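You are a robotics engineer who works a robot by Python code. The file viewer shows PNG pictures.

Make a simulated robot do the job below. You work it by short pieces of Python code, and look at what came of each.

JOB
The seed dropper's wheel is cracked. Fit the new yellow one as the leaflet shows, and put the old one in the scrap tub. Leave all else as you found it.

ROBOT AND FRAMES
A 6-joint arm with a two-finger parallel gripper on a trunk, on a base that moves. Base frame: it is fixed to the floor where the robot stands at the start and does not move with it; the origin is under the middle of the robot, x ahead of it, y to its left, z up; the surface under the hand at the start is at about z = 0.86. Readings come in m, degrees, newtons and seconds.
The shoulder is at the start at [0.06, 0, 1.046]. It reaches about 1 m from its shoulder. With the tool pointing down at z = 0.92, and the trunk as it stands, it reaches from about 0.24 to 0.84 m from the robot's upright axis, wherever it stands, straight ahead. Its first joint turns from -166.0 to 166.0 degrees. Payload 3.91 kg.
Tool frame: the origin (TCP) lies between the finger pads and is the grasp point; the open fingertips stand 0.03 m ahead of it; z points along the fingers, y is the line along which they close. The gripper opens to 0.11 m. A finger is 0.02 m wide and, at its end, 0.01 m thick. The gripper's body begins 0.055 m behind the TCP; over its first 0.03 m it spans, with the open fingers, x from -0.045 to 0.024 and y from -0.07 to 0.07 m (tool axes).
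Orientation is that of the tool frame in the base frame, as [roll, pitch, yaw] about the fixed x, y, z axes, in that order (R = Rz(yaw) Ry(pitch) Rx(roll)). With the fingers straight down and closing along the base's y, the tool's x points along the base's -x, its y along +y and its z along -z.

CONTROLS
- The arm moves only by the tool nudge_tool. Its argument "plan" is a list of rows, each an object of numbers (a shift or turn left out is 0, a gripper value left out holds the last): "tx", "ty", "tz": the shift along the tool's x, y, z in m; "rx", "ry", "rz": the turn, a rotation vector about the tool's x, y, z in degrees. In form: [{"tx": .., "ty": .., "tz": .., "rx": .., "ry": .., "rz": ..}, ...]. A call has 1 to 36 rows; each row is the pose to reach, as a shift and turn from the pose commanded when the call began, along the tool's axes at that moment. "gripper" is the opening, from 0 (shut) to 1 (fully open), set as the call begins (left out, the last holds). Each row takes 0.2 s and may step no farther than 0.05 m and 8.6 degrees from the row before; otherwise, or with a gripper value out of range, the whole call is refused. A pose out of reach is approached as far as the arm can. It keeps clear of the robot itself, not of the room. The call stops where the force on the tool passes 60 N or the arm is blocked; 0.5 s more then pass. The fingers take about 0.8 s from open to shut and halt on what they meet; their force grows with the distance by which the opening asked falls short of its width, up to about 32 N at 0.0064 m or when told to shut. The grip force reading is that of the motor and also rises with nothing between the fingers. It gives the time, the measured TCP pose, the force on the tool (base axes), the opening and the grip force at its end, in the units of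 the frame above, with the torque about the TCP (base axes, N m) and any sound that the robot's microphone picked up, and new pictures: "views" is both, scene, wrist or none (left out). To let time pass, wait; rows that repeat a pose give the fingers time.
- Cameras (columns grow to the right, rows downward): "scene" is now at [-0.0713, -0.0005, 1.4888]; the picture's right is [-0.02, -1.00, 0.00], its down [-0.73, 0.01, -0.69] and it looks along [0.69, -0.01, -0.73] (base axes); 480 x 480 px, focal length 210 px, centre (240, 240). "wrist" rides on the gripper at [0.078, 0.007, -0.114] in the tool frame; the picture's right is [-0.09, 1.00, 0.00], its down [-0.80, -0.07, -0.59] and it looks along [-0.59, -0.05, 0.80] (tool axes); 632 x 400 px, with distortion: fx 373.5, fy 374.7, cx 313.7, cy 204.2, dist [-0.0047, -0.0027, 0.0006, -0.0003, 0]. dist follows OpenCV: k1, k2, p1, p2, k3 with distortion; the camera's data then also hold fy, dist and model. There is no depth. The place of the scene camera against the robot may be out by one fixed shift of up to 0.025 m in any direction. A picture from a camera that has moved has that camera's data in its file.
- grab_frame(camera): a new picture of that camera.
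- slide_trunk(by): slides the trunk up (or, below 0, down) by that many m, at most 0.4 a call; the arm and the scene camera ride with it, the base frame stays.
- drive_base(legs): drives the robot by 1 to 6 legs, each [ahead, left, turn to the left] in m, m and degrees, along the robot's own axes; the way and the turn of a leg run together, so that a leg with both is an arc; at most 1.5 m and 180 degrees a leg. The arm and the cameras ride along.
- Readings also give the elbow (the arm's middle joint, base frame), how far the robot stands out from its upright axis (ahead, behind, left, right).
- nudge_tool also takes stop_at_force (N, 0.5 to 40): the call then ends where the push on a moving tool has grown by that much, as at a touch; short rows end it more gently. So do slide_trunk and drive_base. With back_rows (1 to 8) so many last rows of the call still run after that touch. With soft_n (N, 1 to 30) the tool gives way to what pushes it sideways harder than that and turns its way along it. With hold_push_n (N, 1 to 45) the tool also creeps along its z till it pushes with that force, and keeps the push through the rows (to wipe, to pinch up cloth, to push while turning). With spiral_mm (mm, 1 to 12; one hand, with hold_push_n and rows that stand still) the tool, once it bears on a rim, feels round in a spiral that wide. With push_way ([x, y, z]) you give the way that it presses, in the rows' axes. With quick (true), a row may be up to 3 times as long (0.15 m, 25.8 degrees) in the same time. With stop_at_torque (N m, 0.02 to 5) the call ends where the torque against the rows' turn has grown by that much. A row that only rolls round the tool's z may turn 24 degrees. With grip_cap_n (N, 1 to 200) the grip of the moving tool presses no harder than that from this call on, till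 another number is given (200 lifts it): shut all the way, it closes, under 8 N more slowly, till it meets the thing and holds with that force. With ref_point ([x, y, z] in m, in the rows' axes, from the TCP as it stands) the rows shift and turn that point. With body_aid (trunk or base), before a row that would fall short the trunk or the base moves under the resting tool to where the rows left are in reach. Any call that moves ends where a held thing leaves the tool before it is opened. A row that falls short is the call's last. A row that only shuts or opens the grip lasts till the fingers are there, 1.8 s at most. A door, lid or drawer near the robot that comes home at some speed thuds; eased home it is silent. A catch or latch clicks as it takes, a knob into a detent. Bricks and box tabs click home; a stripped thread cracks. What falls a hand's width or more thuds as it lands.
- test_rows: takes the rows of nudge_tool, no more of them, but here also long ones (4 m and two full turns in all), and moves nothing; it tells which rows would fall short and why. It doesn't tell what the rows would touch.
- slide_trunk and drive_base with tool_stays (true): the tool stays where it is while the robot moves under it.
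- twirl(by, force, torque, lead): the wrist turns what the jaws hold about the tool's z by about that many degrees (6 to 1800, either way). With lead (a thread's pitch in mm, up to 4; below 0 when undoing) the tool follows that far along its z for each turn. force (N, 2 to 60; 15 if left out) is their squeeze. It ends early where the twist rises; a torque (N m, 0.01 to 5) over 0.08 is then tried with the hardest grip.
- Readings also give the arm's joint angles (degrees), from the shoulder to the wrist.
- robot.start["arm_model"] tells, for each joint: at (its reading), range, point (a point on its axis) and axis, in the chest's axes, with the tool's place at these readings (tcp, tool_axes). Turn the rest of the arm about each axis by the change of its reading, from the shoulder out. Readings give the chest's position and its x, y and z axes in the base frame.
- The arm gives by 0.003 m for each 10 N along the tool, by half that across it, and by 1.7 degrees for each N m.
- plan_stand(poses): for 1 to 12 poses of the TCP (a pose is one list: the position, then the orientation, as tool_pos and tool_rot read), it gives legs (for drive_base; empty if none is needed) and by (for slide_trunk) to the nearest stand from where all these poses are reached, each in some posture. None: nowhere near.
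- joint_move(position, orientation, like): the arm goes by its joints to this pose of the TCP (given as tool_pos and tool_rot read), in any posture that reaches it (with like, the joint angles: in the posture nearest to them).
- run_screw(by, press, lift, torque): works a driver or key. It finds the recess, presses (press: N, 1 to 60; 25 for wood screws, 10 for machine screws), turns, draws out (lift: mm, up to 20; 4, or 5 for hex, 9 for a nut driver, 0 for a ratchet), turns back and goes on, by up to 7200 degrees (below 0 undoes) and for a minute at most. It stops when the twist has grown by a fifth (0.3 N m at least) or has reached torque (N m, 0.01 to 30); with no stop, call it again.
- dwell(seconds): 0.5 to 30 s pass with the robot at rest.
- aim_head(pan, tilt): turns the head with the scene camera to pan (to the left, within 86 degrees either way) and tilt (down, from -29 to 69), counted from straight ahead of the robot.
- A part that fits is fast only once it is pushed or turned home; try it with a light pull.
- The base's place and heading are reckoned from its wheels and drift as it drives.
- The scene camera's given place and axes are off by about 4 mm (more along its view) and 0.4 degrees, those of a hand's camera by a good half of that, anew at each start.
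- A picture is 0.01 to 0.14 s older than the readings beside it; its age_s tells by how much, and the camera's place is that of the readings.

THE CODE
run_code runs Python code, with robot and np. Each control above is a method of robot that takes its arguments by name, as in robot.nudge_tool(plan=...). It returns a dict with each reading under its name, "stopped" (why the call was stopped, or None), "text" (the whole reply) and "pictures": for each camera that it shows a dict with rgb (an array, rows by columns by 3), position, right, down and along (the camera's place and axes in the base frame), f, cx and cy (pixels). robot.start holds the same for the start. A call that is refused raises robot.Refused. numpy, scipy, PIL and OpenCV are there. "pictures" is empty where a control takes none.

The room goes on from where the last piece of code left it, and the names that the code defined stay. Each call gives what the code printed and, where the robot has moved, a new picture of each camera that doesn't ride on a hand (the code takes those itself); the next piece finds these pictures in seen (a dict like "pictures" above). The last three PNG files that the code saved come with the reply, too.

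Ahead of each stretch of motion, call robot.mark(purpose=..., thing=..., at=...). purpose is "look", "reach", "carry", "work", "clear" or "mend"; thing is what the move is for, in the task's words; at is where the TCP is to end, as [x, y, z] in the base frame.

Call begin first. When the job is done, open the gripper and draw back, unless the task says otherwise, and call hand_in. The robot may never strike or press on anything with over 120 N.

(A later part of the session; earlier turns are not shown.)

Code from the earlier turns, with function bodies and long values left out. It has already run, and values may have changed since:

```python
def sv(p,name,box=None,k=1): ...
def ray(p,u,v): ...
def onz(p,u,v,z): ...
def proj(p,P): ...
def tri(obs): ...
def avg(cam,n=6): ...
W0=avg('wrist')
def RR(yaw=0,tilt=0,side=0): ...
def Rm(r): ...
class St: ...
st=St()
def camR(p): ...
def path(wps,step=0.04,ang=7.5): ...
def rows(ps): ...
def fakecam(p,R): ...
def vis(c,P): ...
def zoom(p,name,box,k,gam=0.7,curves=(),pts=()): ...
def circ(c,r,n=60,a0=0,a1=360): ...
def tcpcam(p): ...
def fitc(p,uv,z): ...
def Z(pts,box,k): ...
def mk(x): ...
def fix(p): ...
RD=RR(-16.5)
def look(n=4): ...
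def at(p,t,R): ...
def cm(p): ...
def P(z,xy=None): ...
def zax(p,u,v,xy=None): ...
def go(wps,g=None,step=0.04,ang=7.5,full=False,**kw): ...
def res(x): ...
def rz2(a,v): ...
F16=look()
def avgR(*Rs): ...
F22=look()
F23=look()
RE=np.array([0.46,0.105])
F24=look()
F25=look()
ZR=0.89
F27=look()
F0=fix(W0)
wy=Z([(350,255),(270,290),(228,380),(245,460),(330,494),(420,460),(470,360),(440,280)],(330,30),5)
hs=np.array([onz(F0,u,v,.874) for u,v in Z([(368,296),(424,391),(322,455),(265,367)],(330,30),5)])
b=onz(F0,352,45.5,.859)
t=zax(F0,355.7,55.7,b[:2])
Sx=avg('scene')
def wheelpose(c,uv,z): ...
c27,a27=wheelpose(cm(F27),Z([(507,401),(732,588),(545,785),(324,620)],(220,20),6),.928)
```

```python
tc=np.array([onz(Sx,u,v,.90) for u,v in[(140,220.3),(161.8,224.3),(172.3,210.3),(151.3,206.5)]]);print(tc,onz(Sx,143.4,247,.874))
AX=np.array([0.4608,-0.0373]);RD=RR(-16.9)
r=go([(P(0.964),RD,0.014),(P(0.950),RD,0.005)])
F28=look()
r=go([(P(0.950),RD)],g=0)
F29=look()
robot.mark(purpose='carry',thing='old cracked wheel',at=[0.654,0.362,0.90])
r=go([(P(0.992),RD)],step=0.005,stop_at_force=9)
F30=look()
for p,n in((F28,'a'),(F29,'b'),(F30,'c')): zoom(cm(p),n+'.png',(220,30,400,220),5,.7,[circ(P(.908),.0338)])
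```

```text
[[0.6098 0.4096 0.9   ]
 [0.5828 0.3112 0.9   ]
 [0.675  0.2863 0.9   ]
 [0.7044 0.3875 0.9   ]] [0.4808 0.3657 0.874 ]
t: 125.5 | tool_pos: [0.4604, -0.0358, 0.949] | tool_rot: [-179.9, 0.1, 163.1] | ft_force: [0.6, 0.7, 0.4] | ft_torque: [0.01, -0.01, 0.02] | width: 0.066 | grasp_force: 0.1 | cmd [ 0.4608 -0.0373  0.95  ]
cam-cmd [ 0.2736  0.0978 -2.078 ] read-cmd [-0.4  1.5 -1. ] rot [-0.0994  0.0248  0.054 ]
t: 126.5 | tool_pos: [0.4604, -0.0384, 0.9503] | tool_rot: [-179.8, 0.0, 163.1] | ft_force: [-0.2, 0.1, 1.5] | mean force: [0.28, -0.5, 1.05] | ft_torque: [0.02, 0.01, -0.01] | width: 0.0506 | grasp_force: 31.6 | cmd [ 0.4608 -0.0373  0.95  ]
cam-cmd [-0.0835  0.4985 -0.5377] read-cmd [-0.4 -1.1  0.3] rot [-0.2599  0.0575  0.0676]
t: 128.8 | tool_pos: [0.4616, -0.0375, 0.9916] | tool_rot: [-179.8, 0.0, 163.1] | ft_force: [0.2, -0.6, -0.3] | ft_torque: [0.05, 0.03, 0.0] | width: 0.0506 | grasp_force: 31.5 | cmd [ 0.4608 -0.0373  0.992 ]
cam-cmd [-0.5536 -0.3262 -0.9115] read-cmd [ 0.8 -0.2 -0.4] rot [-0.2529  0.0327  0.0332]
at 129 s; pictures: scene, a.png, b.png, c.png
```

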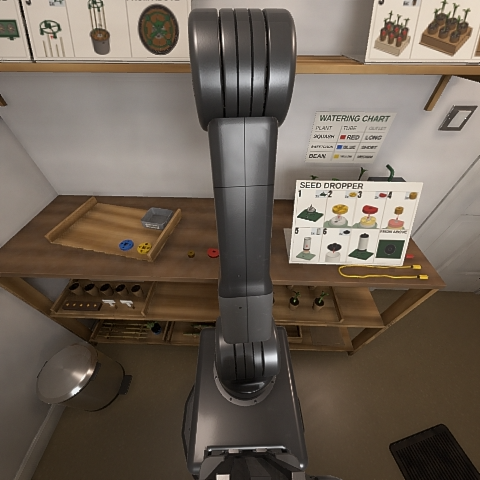

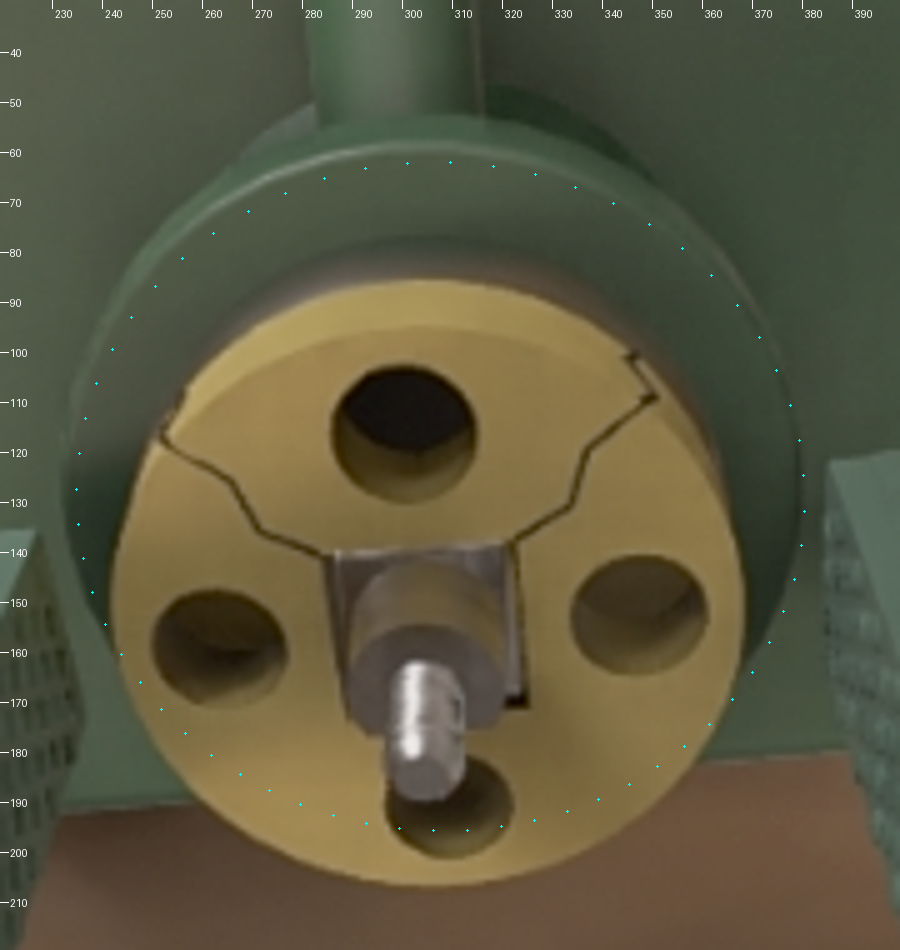

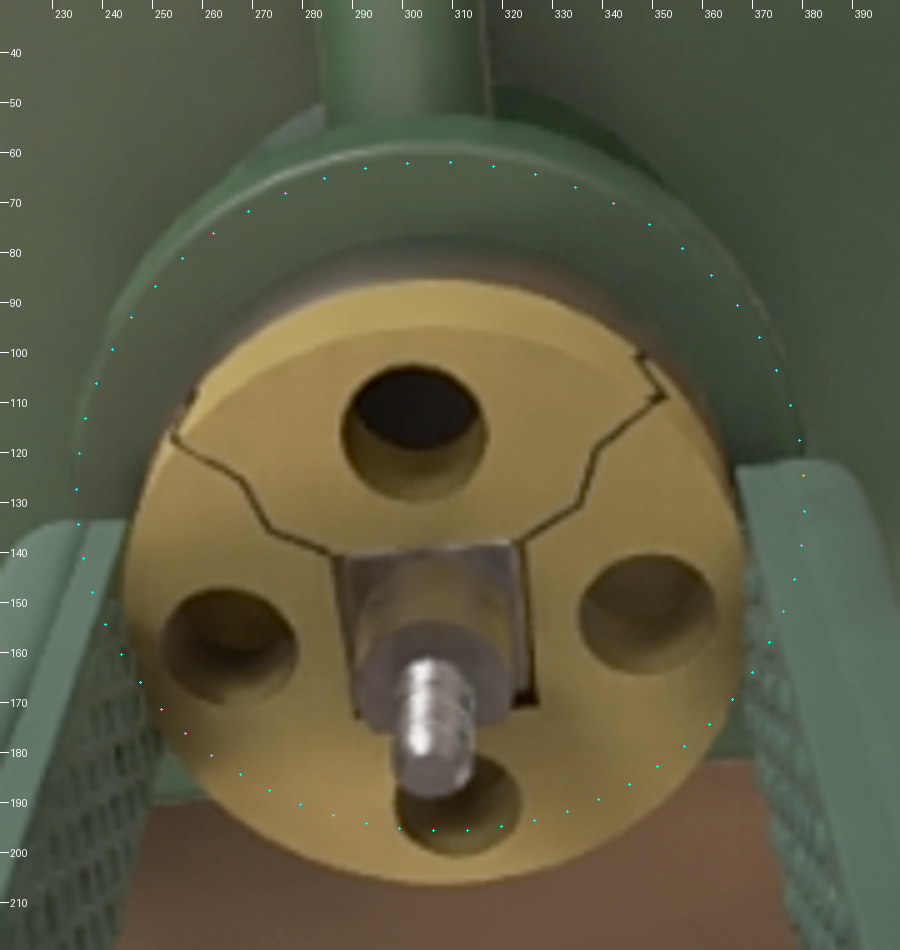

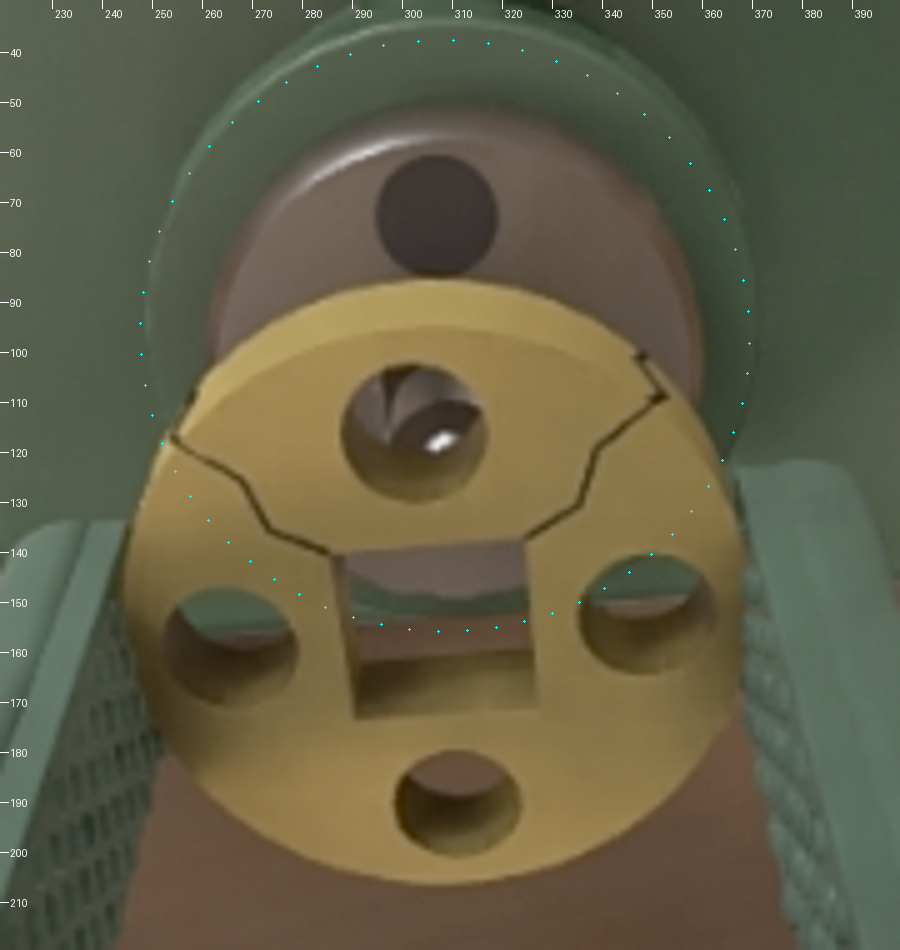

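```python
TB=np.array([0.647,0.364])
w=[((0.50,0.14,1.005),RR(3)),((0.62,0.33,0.99),RR(28)),(P(0.965,TB),RR(31.5),0.025)]
print(robot.test_rows(plan=rows(path(w+[(P(0.895,TB),None)])))['text'])
r=go(w,step=0.04)
F31=look();zoom(cm(F31),'a.png',(130,0,480,240),4,.7)
```

```text
every row is in reach
t: 132.6 | tool_pos: [0.6462, 0.3645, 0.9635] | tool_rot: [-179.8, 0.0, -148.7] | ft_force: [0.0, -0.2, -0.2] | ft_torque: [0.03, 0.0, 0.02] | width: 0.0506 | grasp_force: 31.7 | cmd [0.647 0.364 0.965]
cam-cmd [-0.1917  1.9215 -1.4425] read-cmd [-0.8  0.5 -1.5] rot [-0.2778 -0.0943 -0.2568]
at 133 s; pictures: scene, a.png
```

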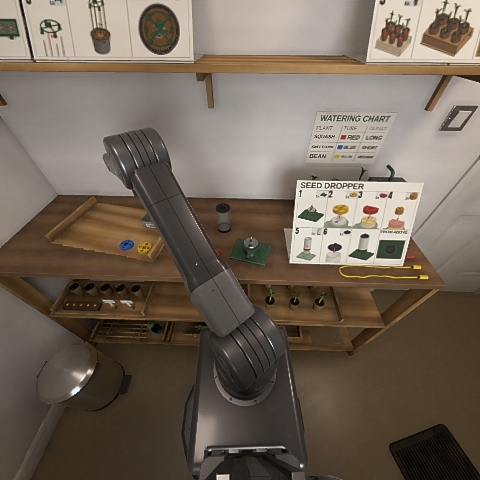

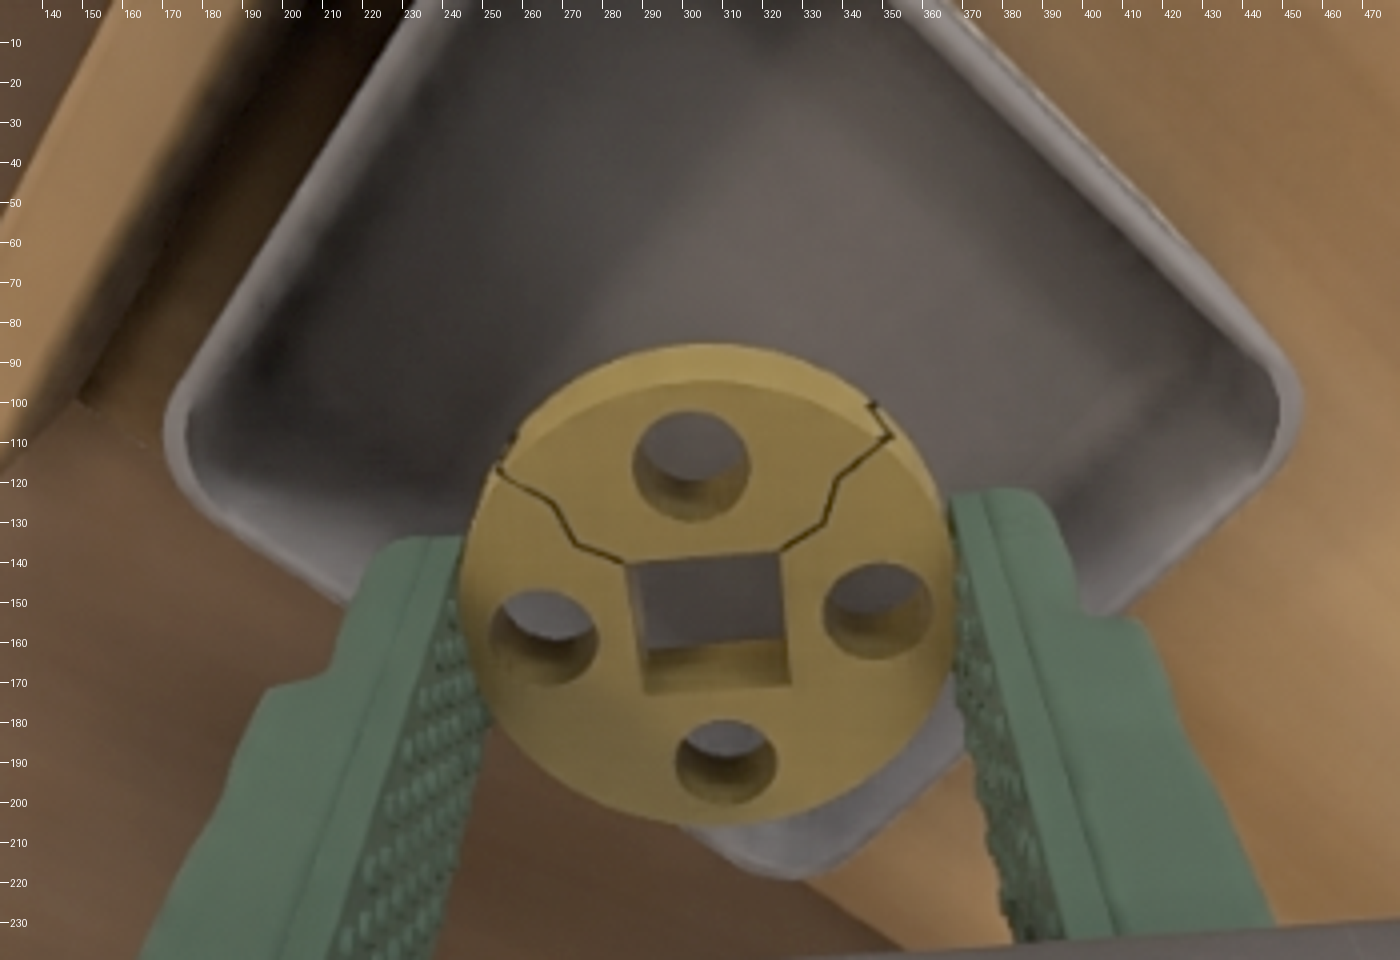

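```python
a,b=onz(cm(F31),171,107,.90),onz(cm(F31),455,101,.90);print(a,b,(a+b)/2)
TB=((a+b)/2)[:2] if np.linalg.norm(((a+b)/2)[:2]-TB)<0.01 else TB
r=go([(P(0.914,TB),None)],step=0.018)
r=go([(P(0.890,TB),None)],step=0.003,stop_at_force=3)
F32=look();sv(F32,'a.png',None,1.5)
```

```text
[0.6733 0.2992 0.9   ] [0.6068 0.4268 0.9   ] [0.6401 0.363  0.9   ]
t: 133.7 | tool_pos: [0.6405, 0.3648, 0.9134] | tool_rot: [-179.8, 0.0, -148.7] | ft_force: [-0.2, 0.5, -1.1] | ft_torque: [0.02, -0.03, 0.02] | width: 0.0506 | grasp_force: 31.5 | cmd [0.6401 0.363  0.914 ]
t: 135.4 | tool_pos: [0.6392, 0.3626, 0.902] | tool_rot: [-179.9, 0.1, -148.7] | ft_force: [0.3, -0.2, 1.3] | ft_torque: [0.03, -0.03, -0.01] | width: 0.0506 | grasp_force: 32.0 | stopped in row 6: the force on the tool changed by as much as was asked; the commanded pose now lies on the row's line, as far along as the tool got | cmd [0.6401 0.363  0.9012]
cam-cmd [-0.891   0.6957  1.2354] read-cmd [-0.8564 -0.3952  0.8   ] rot [-0.0838 -0.0678 -0.2639]
at 135 s; pictures: scene, a.png
```

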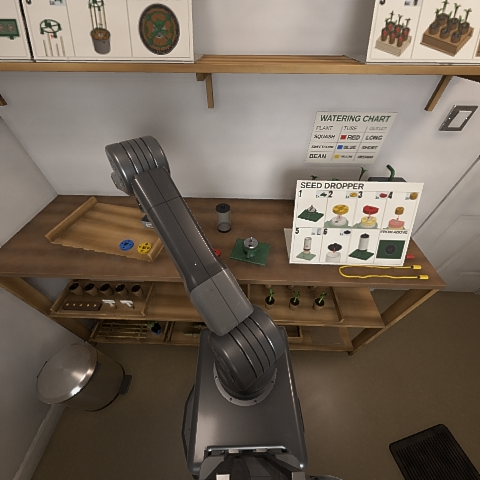

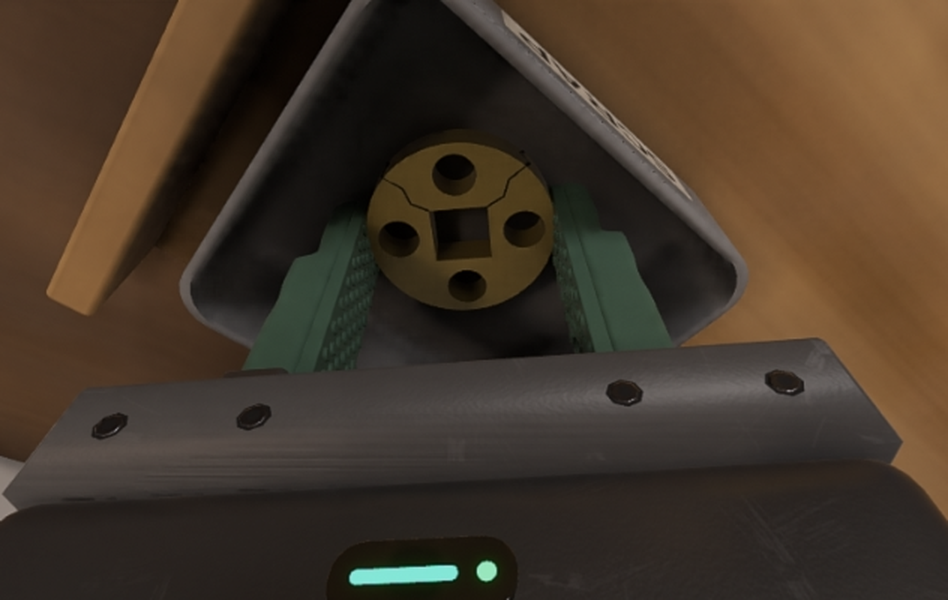

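```python
NW=np.array([0.4812,0.3825])
robot.mark(purpose='clear',thing='old cracked wheel',at=list(P(0.96,TB)))
r=go([(st.p,None),(P(0.96,TB),None,0.025)],g=0.068)
F33=look()
robot.mark(purpose='reach',thing='new yellow wheel',at=list(P(0.896,NW)))
r=go([((0.53,0.378,0.965),RR(64)),(P(0.935,NW),RR(76.5),0.025)],ang=8.3)
F34=look();sv(F33,'b.png');sv(F34,'c.png');zoom(cm(F34),'a.png',(220,30,400,200),6,.7,[circ(P(.874,NW),.026)])
```

```text
t: 137.0 | tool_pos: [0.6379, 0.364, 0.9613] | tool_rot: [-179.8, -0.2, -148.2] | ft_force: [0.0, 0.2, -0.4] | ft_torque: [0.0, -0.04, 0.0] | width: 0.0684 | grasp_force: 0.0 | cmd [0.6401 0.363  0.96  ]
cam-cmd [-2.3755  1.7704  0.6351] read-cmd [-2.1564  1.0048  1.3   ] rot [-0.1312 -0.0951  0.2839]
t: 138.8 | tool_pos: [0.481, 0.3844, 0.936] | tool_rot: [-179.7, -0.3, -103.3] | ft_force: [0.2, -0.7, 0.5] | ft_torque: [0.01, 0.02, -0.01] | width: 0.0684 | grasp_force: 0.0 | cmd [0.4812 0.3825 0.935 ]
cam-cmd [0.3339 3.2639 2.0644] read-cmd [-0.2  1.9  1. ] rot [-0.177  -0.2121  0.2384]
at 139 s; pictures: scene, b.png, c.png, a.png
```

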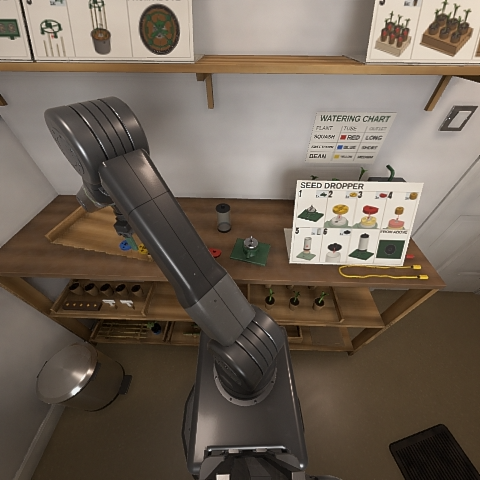

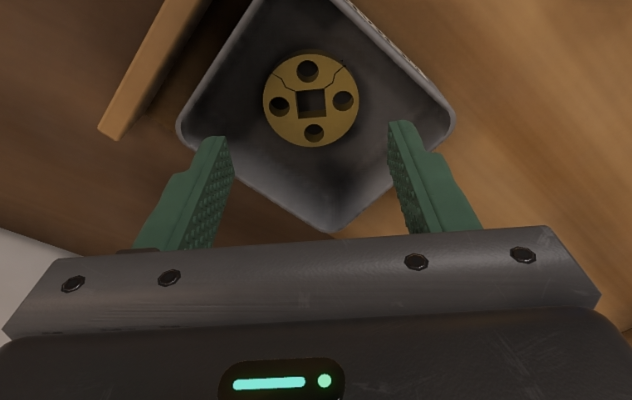

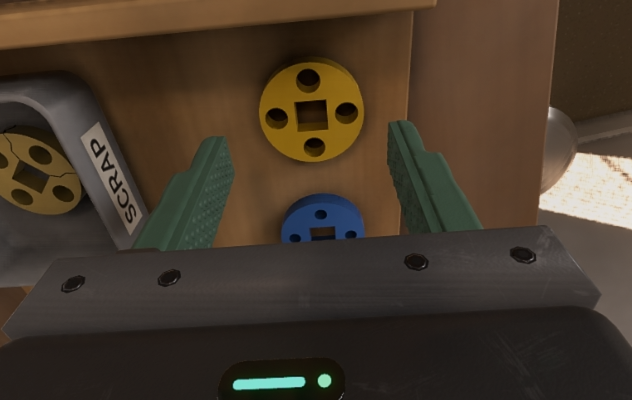

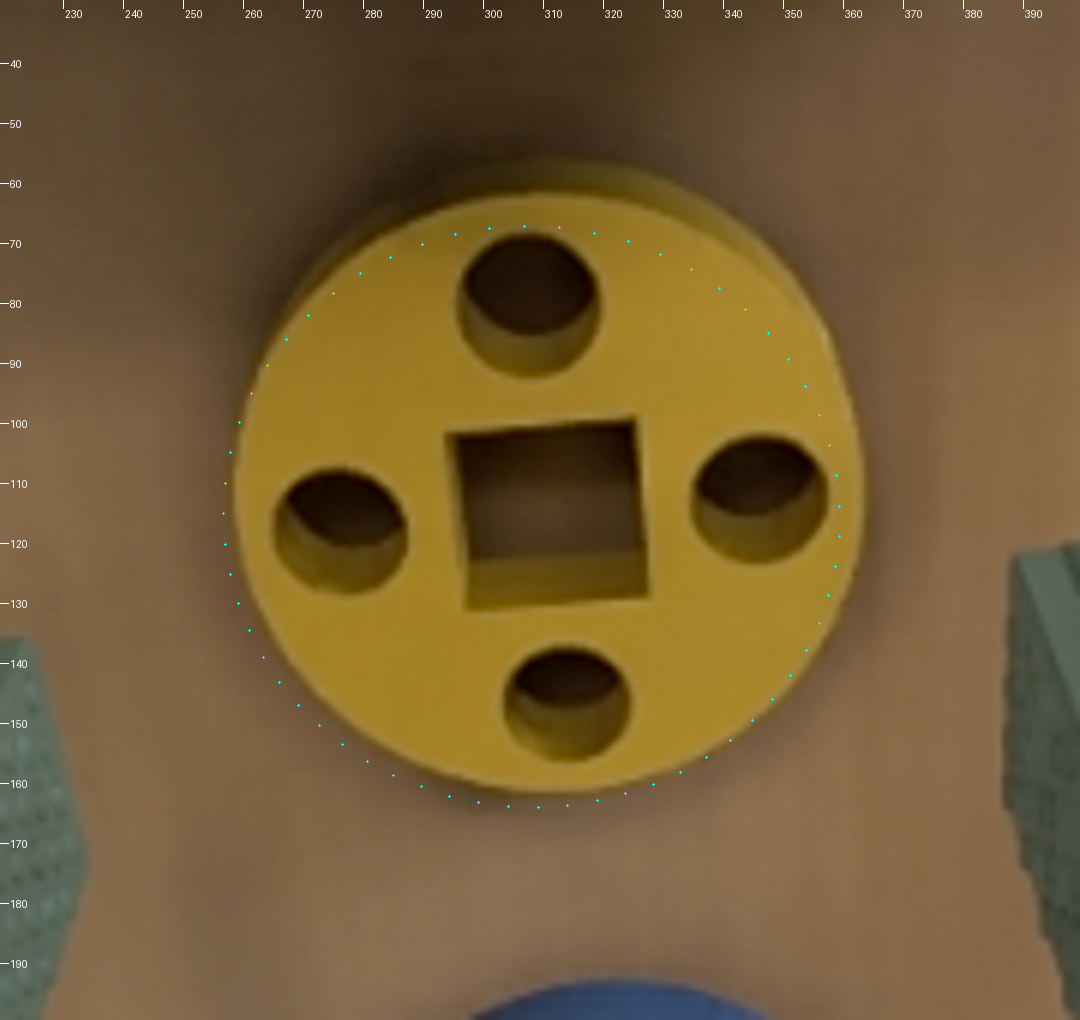

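```python
h34=Z([(529,306),(759,499),(567,705),(341,531)],(220,30),6)
for z in (.872,.874,.876,.878): wheelpose(cm(F34),h34,z)
h29=Z([(414,432),(648,614),(457,803),(230,647)],(220,30),5)
for z in (.926,.928,.930): wheelpose(cm(F29),h29,z)
```

```text
ctr [0.4794 0.3817 0.872 ] ang 76.18 75.88 pcd 0.0359 0.0357
ctr [0.4791 0.3809 0.874 ] ang 76.18 75.88 pcd 0.0355 0.0353
ctr [0.4788 0.3801 0.876 ] ang 76.18 75.88 pcd 0.0351 0.0349
ctr [0.4785 0.3793 0.878 ] ang 76.18 75.88 pcd 0.0347 0.0345
ctr [ 0.4607 -0.0374  0.926 ] ang -16.9 -17.06 pcd 0.036 0.036
ctr [ 0.4597 -0.037   0.928 ] ang -16.9 -17.06 pcd 0.0355 0.0355
ctr [ 0.4587 -0.0365  0.93  ] ang -16.9 -17.06 pcd 0.035 0.035
at 139 s; pictures: none, as the robot has not moved
```

```python
NW=np.array([0.4792,0.3814])
r=go([(P(0.908,NW),RR(76),0.014),(P(0.896,NW),None,0.005)],g=0.064)
F35=look()
if abs(r['ft_force'][2])<3: r=go([(st.p,None)],g=0)
F36=look()
for p,n in((F35,'a'),(F36,'b')): zoom(cm(p),n+'.png',(220,30,400,220),5,.7,pts=h29)
```

```text
t: 140.1 | tool_pos: [0.4794, 0.3826, 0.8979] | tool_rot: [-179.8, -0.3, -103.8] | ft_force: [0.7, 0.6, 3.1] | ft_torque: [0.07, 0.1, -0.01] | width: 0.0642 | grasp_force: 0.0 | cmd [0.4792 0.3814 0.896 ]
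cam-cmd [0.1657 0.9142 1.7585] read-cmd [0.2 1.2 1.9] rot [-0.2101 -0.0639  0.0935]
cam-cmd [0.1657 0.9142 1.7585] read-cmd [0.2 1.2 1.9] rot [-0.2101 -0.0639  0.0935]
at 140 s; pictures: scene, a.png, b.png
```

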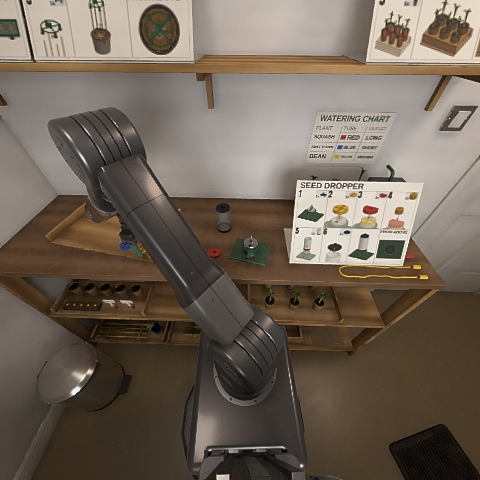

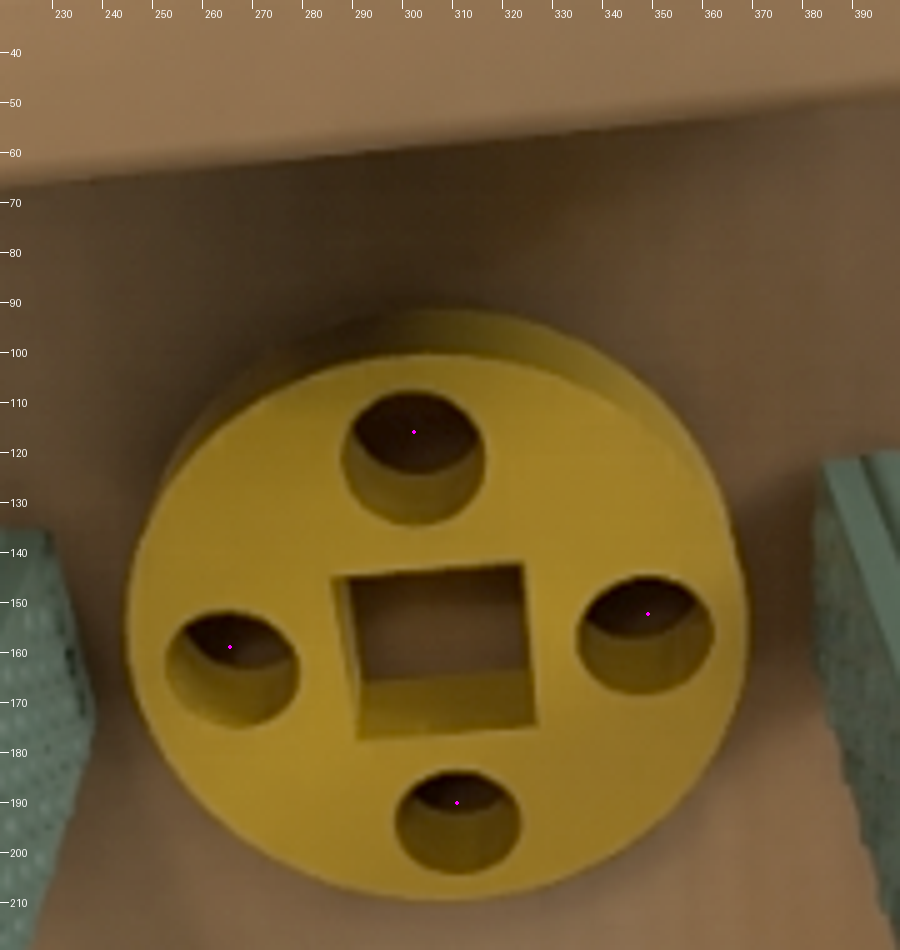

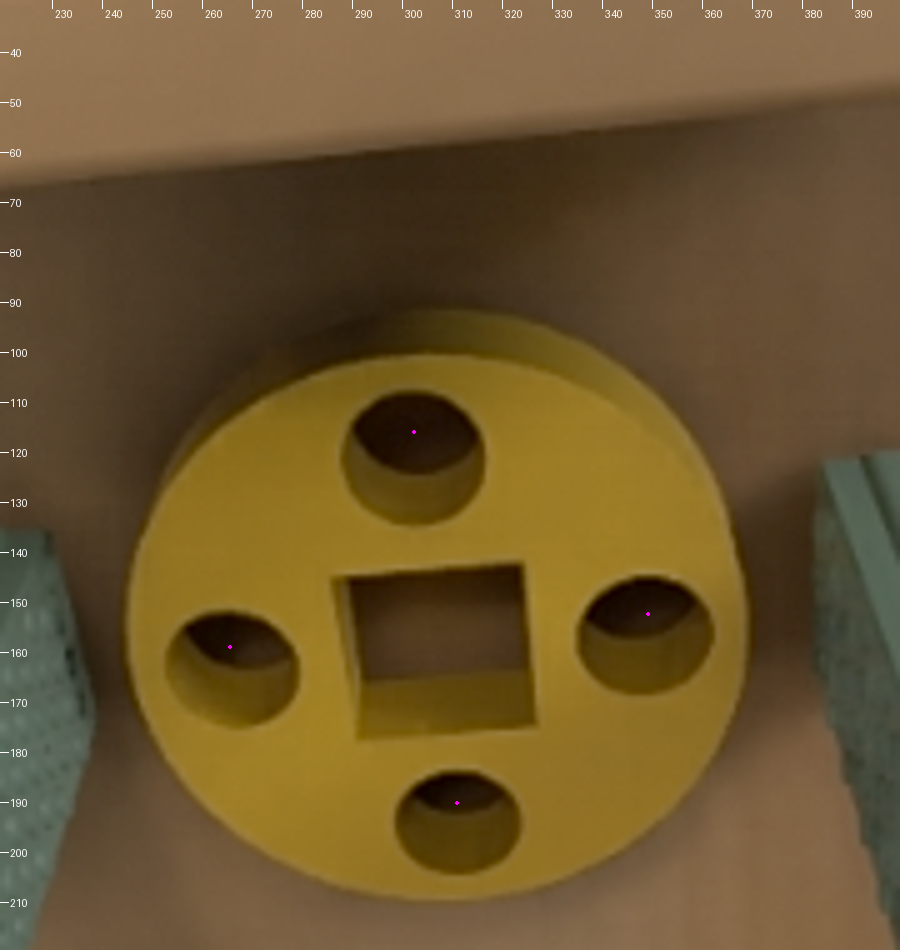

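```python
r=go([(P(0.8982,NW),None)]*7,g=0)
F36=look()
zoom(cm(F36),'a.png',(220,30,400,220),5,.7,pts=h29)
```

```text
t: 141.5 | tool_pos: [0.4781, 0.3831, 0.8992] | tool_rot: [-179.6, -0.3, -103.8] | ft_force: [-0.7, -0.1, 0.1] | mean force: [0.2, 0.03, 0.4] | ft_torque: [0.04, 0.04, -0.01] | width: 0.0502 | grasp_force: 31.4 | cmd [0.4792 0.3814 0.8982]
cam-cmd [-1.0995  1.497  -0.0347] read-cmd [-1.1  1.7  1. ] rot [-0.2433 -0.4023  0.2005]
at 142 s; pictures: scene, a.png
```

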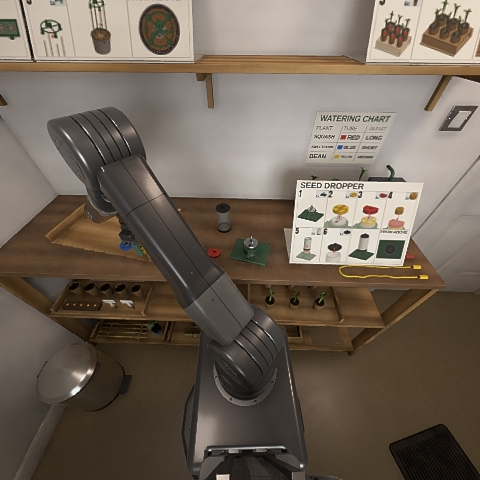

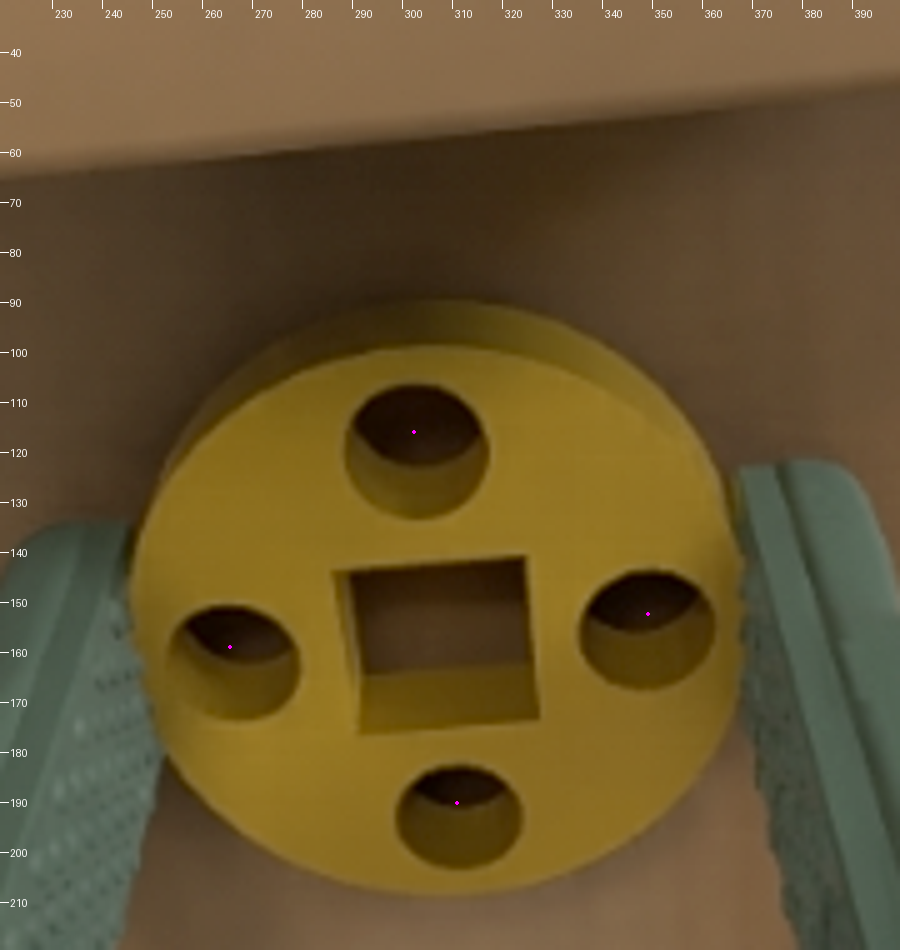

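```python
h36=Z([(417,451),(647,629),(459,817),(234,663)],(220,30),5)
c,a=wheelpose(cm(F36),h36,0.8762);woff=st.R.T@np.r_[c-st.p[:2],0];print('wheel in tool',woff,a-76)
from scipy.ndimage import map_coordinates,gaussian_filter
def ringprof(c,ctr,z=.908,a0=-80,a1=80,r0=.0305,r1=.038):
    g=gaussian_filter(np.log(c['rgb'].astype(float).mean(2)+3),0.6)
    base=np.arctan2(*(c['position'][:2]-ctr)[::-1])
    A=base+np.radians(np.linspace(a0,a1,65));Rr=np.linspace(r0,r1,26)
    Pp=np.stack([ctr[0]+np.outer(np.cos(A),Rr),ctr[1]+np.outer(np.sin(A),Rr),np.full((65,26),z)],-1).reshape(-1,3)
    uv=proj(c,Pp);I=map_coordinates(g,[uv[:,1],uv[:,0]],order=1).reshape(65,26)
    d=np.diff(I,axis=1);d-=d.mean(1,keepdims=True);return d/(np.linalg.norm(d,axis=1,keepdims=True)+.02)
def reg(c,cref,ctrref,guess,**k):
    T=ringprof(cref,ctrref,**k);g=np.array(guess,float)
    for s,n in((.0005,7),(.0001,5)):
        sc=[((ringprof(c,g+[i*s,j*s],**k)*T).sum()/(T*T).sum(),i,j) for i in range(-n,n+1) for j in range(-n,n+1)]
        b=max(sc);g=g+[b[1]*s,b[2]*s]
    return g,round(b[0],2)
c28,_=wheelpose(cm(F28),Z([(405,434),(640,615),(449,805),(221,649)],(220,30),5),.928)
for n,p in(('27',F27),('28',F28),('29',F29),('30',F30),('24',F24),('22',F22),('23',F23),('16',F16)): print(n,reg(cm(p),cm(F27),c27,AX),reg(cm(p),cm(F28),c28,AX),p['cmd'][0])
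AX=np.array([0.4600,-0.0370]);RD=RR(-17.0-(a-76))
tg=AX-(RD@woff)[:2]
robot.mark(purpose='carry',thing='new yellow wheel',at=list(P(0.95,tg)))
r=go([(P(0.915,NW),None,0.01),(P(0.955,NW),RR(70),0.025),((0.47,0.18,1.005),RR(32)),((0.46,0.0,1.005),RR(-12)),(P(1.0,tg),RD,0.02),(P(0.99,tg),RD,0.005)],ang=8.3)
F37=look();print(reg(cm(F37),cm(F27),c27,AX),reg(cm(F37),cm(F28),c28,AX))
zoom(cm(F37),'a.png',(220,30,400,220),5,.7,[circ(P(.908),.0338)],pts=h36)
```

```text
ctr [0.4793 0.3818 0.8762] ang 75.95 76.09 pcd 0.0354 0.0353
wheel in tool [-0.0004  0.      0.    ] 0.02112069371959535
ctr [ 0.4596 -0.0377  0.928 ] ang -16.92 -16.91 pcd 0.0356 0.0356
27 (array([ 0.4611, -0.0375]), np.float64(1.0)) (array([ 0.4616, -0.0378]), np.float64(0.8)) [ 0.4597 -0.0365  0.992 ]
28 (array([ 0.459 , -0.0374]), np.float64(0.84)) (array([ 0.4596, -0.0377]), np.float64(1.0)) [ 0.4608 -0.0373  0.95  ]
29 (array([ 0.4594, -0.0368]), np.float64(0.86)) (array([ 0.4599, -0.0372]), np.float64(0.87)) [ 0.4608 -0.0373  0.95  ]
30 (array([ 0.4595, -0.0356]), np.float64(0.91)) (array([ 0.46  , -0.0359]), np.float64(0.74)) [ 0.4608 -0.0373  0.992 ]
24 (array([ 0.4593, -0.037 ]), np.float64(0.94)) (array([ 0.4599, -0.0372]), np.float64(0.77)) [ 0.4597 -0.0365  0.992 ]
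22 (array([ 0.4602, -0.0372]), np.float64(0.88)) (array([ 0.4608, -0.0375]), np.float64(0.85)) [ 0.4597 -0.0365  0.96  ]
23 (array([ 0.4599, -0.0371]), np.float64(0.83)) (array([ 0.4605, -0.0375]), np.float64(0.79)) [ 0.4597 -0.0365  0.96  ]
16 (array([ 0.4602, -0.0372]), np.float64(0.93)) (array([ 0.4607, -0.0375]), np.float64(0.81)) [ 0.4604 -0.0367  0.971 ]
t: 146.0 | tool_pos: [0.4589, -0.0377, 0.9895] | tool_rot: [-179.8, 0.0, 163.5] | ft_force: [-0.4, 0.5, -0.3] | ft_torque: [-0.02, -0.01, 0.02] | width: 0.0502 | grasp_force: 31.9 | cmd [ 0.4596 -0.0369  0.99  ]
cam-cmd [-1.0126 -0.6954 -1.3129] read-cmd [-0.7201 -0.7995 -0.5   ] rot [-0.0761 -0.0411  0.3775]
(array([ 0.46  , -0.0354]), np.float64(0.93)) (array([ 0.4605, -0.0357]), np.float64(0.79))
at 146 s; pictures: scene, a.png
```

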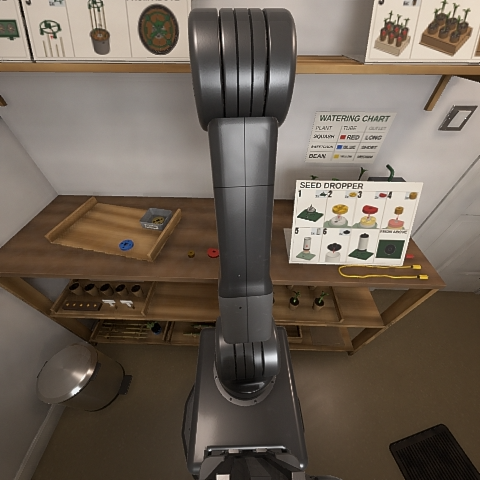

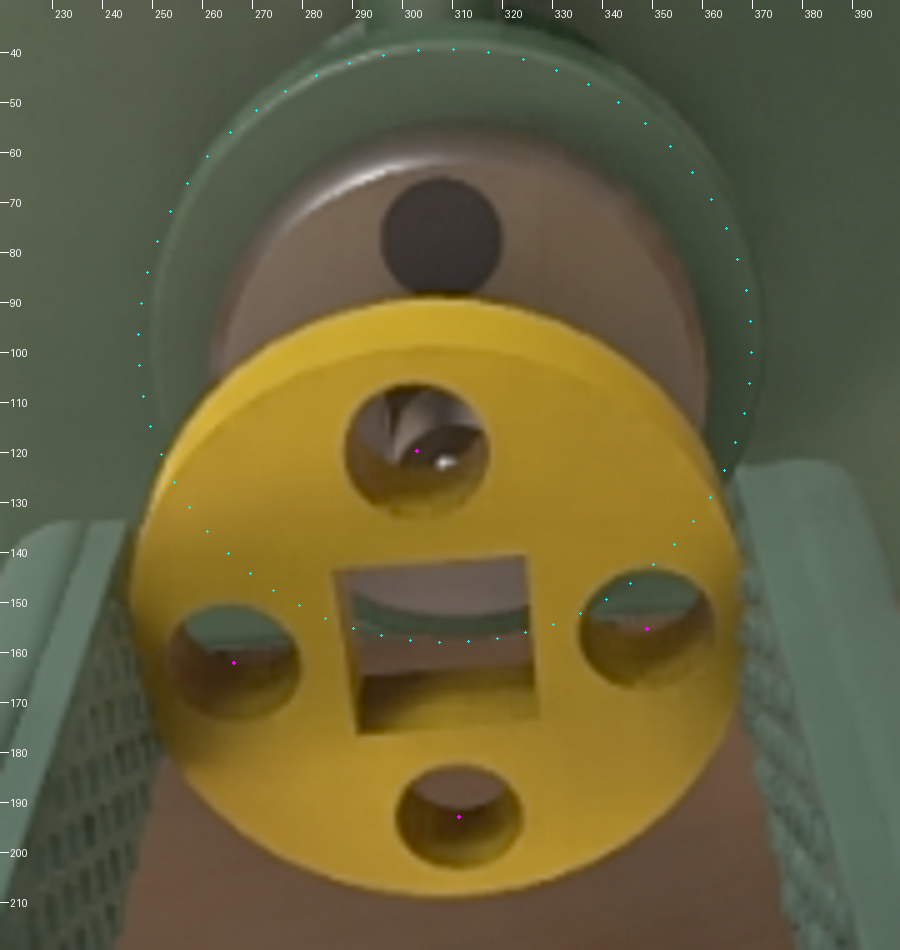

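```python
def axis(p):
    a,s=reg(cm(p),cm(F27),c27,AX);b,t=reg(cm(p),cm(F28),c28,AX);w=np.clip((p['cmd'][0][2]-.95)/.042,0,1);m=w*a+(1-w)*b;print('axis',m,s,t);return m
tg=tg+[0.0002,0.0012]
r=go([(P(0.983,tg),RD),(P(0.974,tg),RD)],step=0.005)
F38=look();e=axis(F38)-(tg+(RD@woff)[:2]);print('err mm',e*1000)
zoom(cm(F38),'a.png',(220,30,400,220),5,.7,pts=h36)
```

```text
t: 147.7 | tool_pos: [0.4582, -0.035, 0.9745] | tool_rot: [-179.8, 0.0, 162.9] | ft_force: [-0.1, -0.2, -0.6] | ft_torque: [0.02, 0.0, -0.01] | width: 0.0502 | grasp_force: 31.4 | cmd [ 0.4598 -0.0357  0.974 ]
cam-cmd [0.039  1.4672 1.4486] read-cmd [-1.6201  0.7005  0.5   ] rot [-0.1867  0.0395 -0.185 ]
axis [ 0.4602 -0.0373] 0.91 0.81
err mm [-0.0429 -1.5286]
at 148 s; pictures: scene, a.png
```

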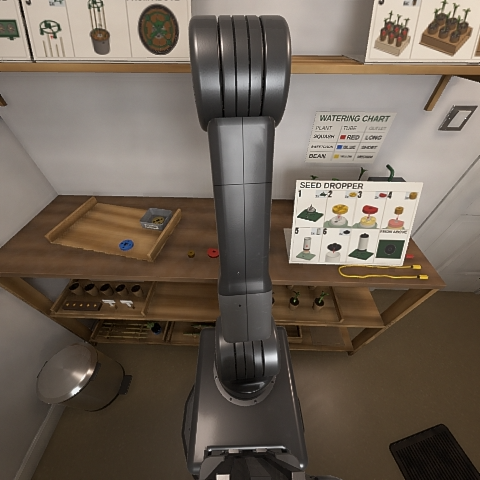

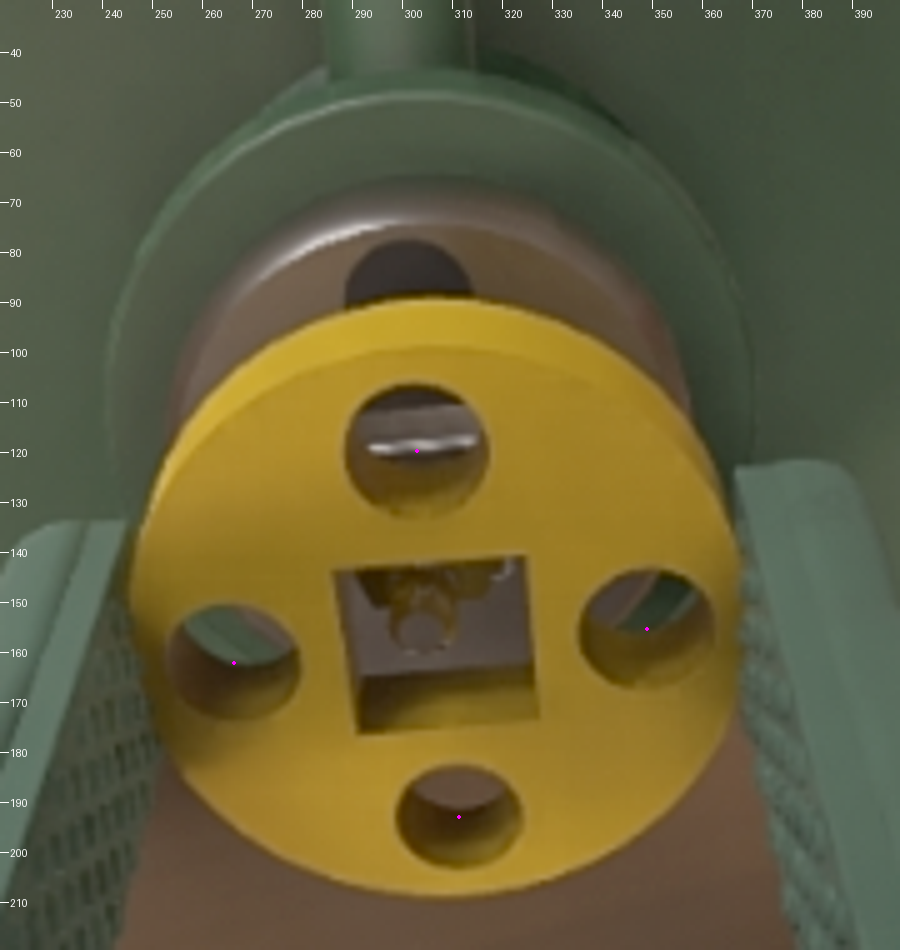

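```python
tg=tg+[-0.0001,-0.0008]
r=go([(P(0.971,tg),RD),(P(0.963,tg),RD)],step=0.004,stop_at_force=4)
F39=look();e=axis(F39)-(tg+(RD@woff)[:2]);print('err mm',e*1000)
zoom(cm(F39),'a.png',(220,30,400,220),5,.7,pts=h36)
```

```text
t: 148.8 | tool_pos: [0.46, -0.0348, 0.9643] | tool_rot: [-179.8, -0.1, 162.9] | ft_force: [-0.4, 0.1, -1.7] | ft_torque: [0.0, 0.03, 0.02] | width: 0.0502 | grasp_force: 32.1 | cmd [ 0.4597 -0.0365  0.963 ]
cam-cmd [1.0352 1.2789 1.0633] read-cmd [0.2799 1.7005 1.3   ] rot [-0.0688  0.1294 -0.0473]
axis [ 0.4587 -0.0374] 0.88 0.77
err mm [-1.3548 -0.8071]
at 149 s; pictures: scene, a.png
```

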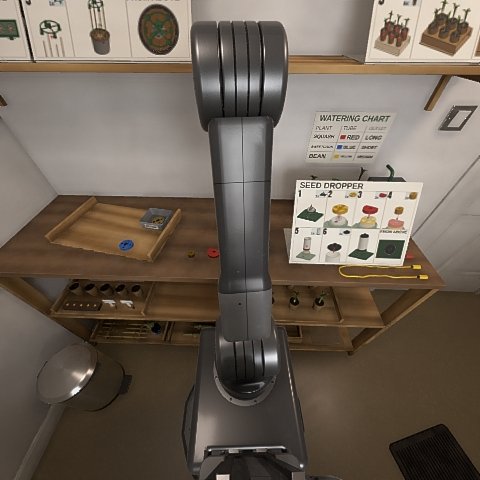

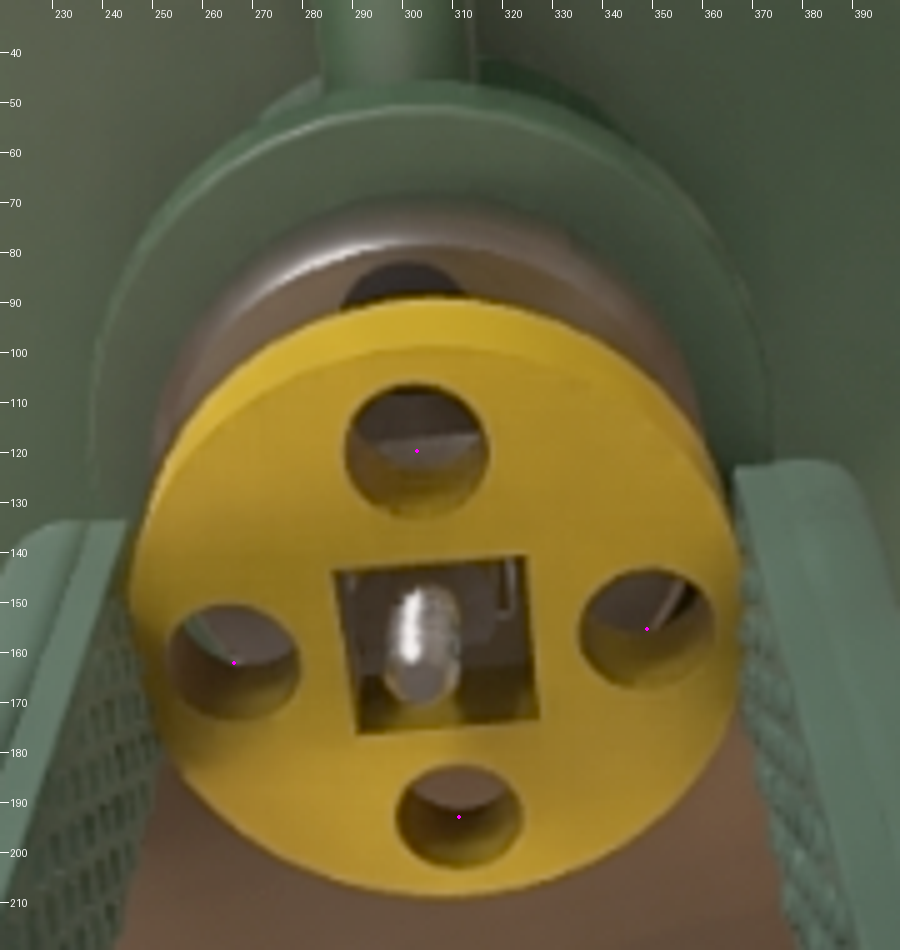

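```python
tg=tg+[-0.0010,-0.0006]
robot.mark(purpose='work',thing='new yellow wheel',at=list(P(0.95,tg)))
r=go([(P(0.962,tg),RD),(P(0.946,tg),RD)],step=0.002,stop_at_force=4)
F40=look();e=axis(F40)-(tg+(RD@woff)[:2]);print('err mm',e*1000)
zoom(cm(F40),'a.png',(220,30,400,220),5,.7,pts=h36)
```

```text
t: 151.3 | tool_pos: [0.4583, -0.0367, 0.9502] | tool_rot: [-179.8, 0.0, 162.9] | ft_force: [0.7, 0.9, -0.4] | ft_torque: [0.01, -0.04, 0.01] | width: 0.0502 | grasp_force: 31.5 | stopped in row 9: the force on the tool changed by as much as was asked; the commanded pose now lies on the row's line, as far along as the tool got | cmd [ 0.4587 -0.0371  0.9494]
cam-cmd [-0.535  -0.214   0.6823] read-cmd [-0.4201  0.4005  0.8   ] rot [-0.0706  0.0441 -0.1109]
axis [ 0.4598 -0.037 ] 0.82 0.82
err mm [0.7 0.2]
at 151 s; pictures: scene, a.png
```

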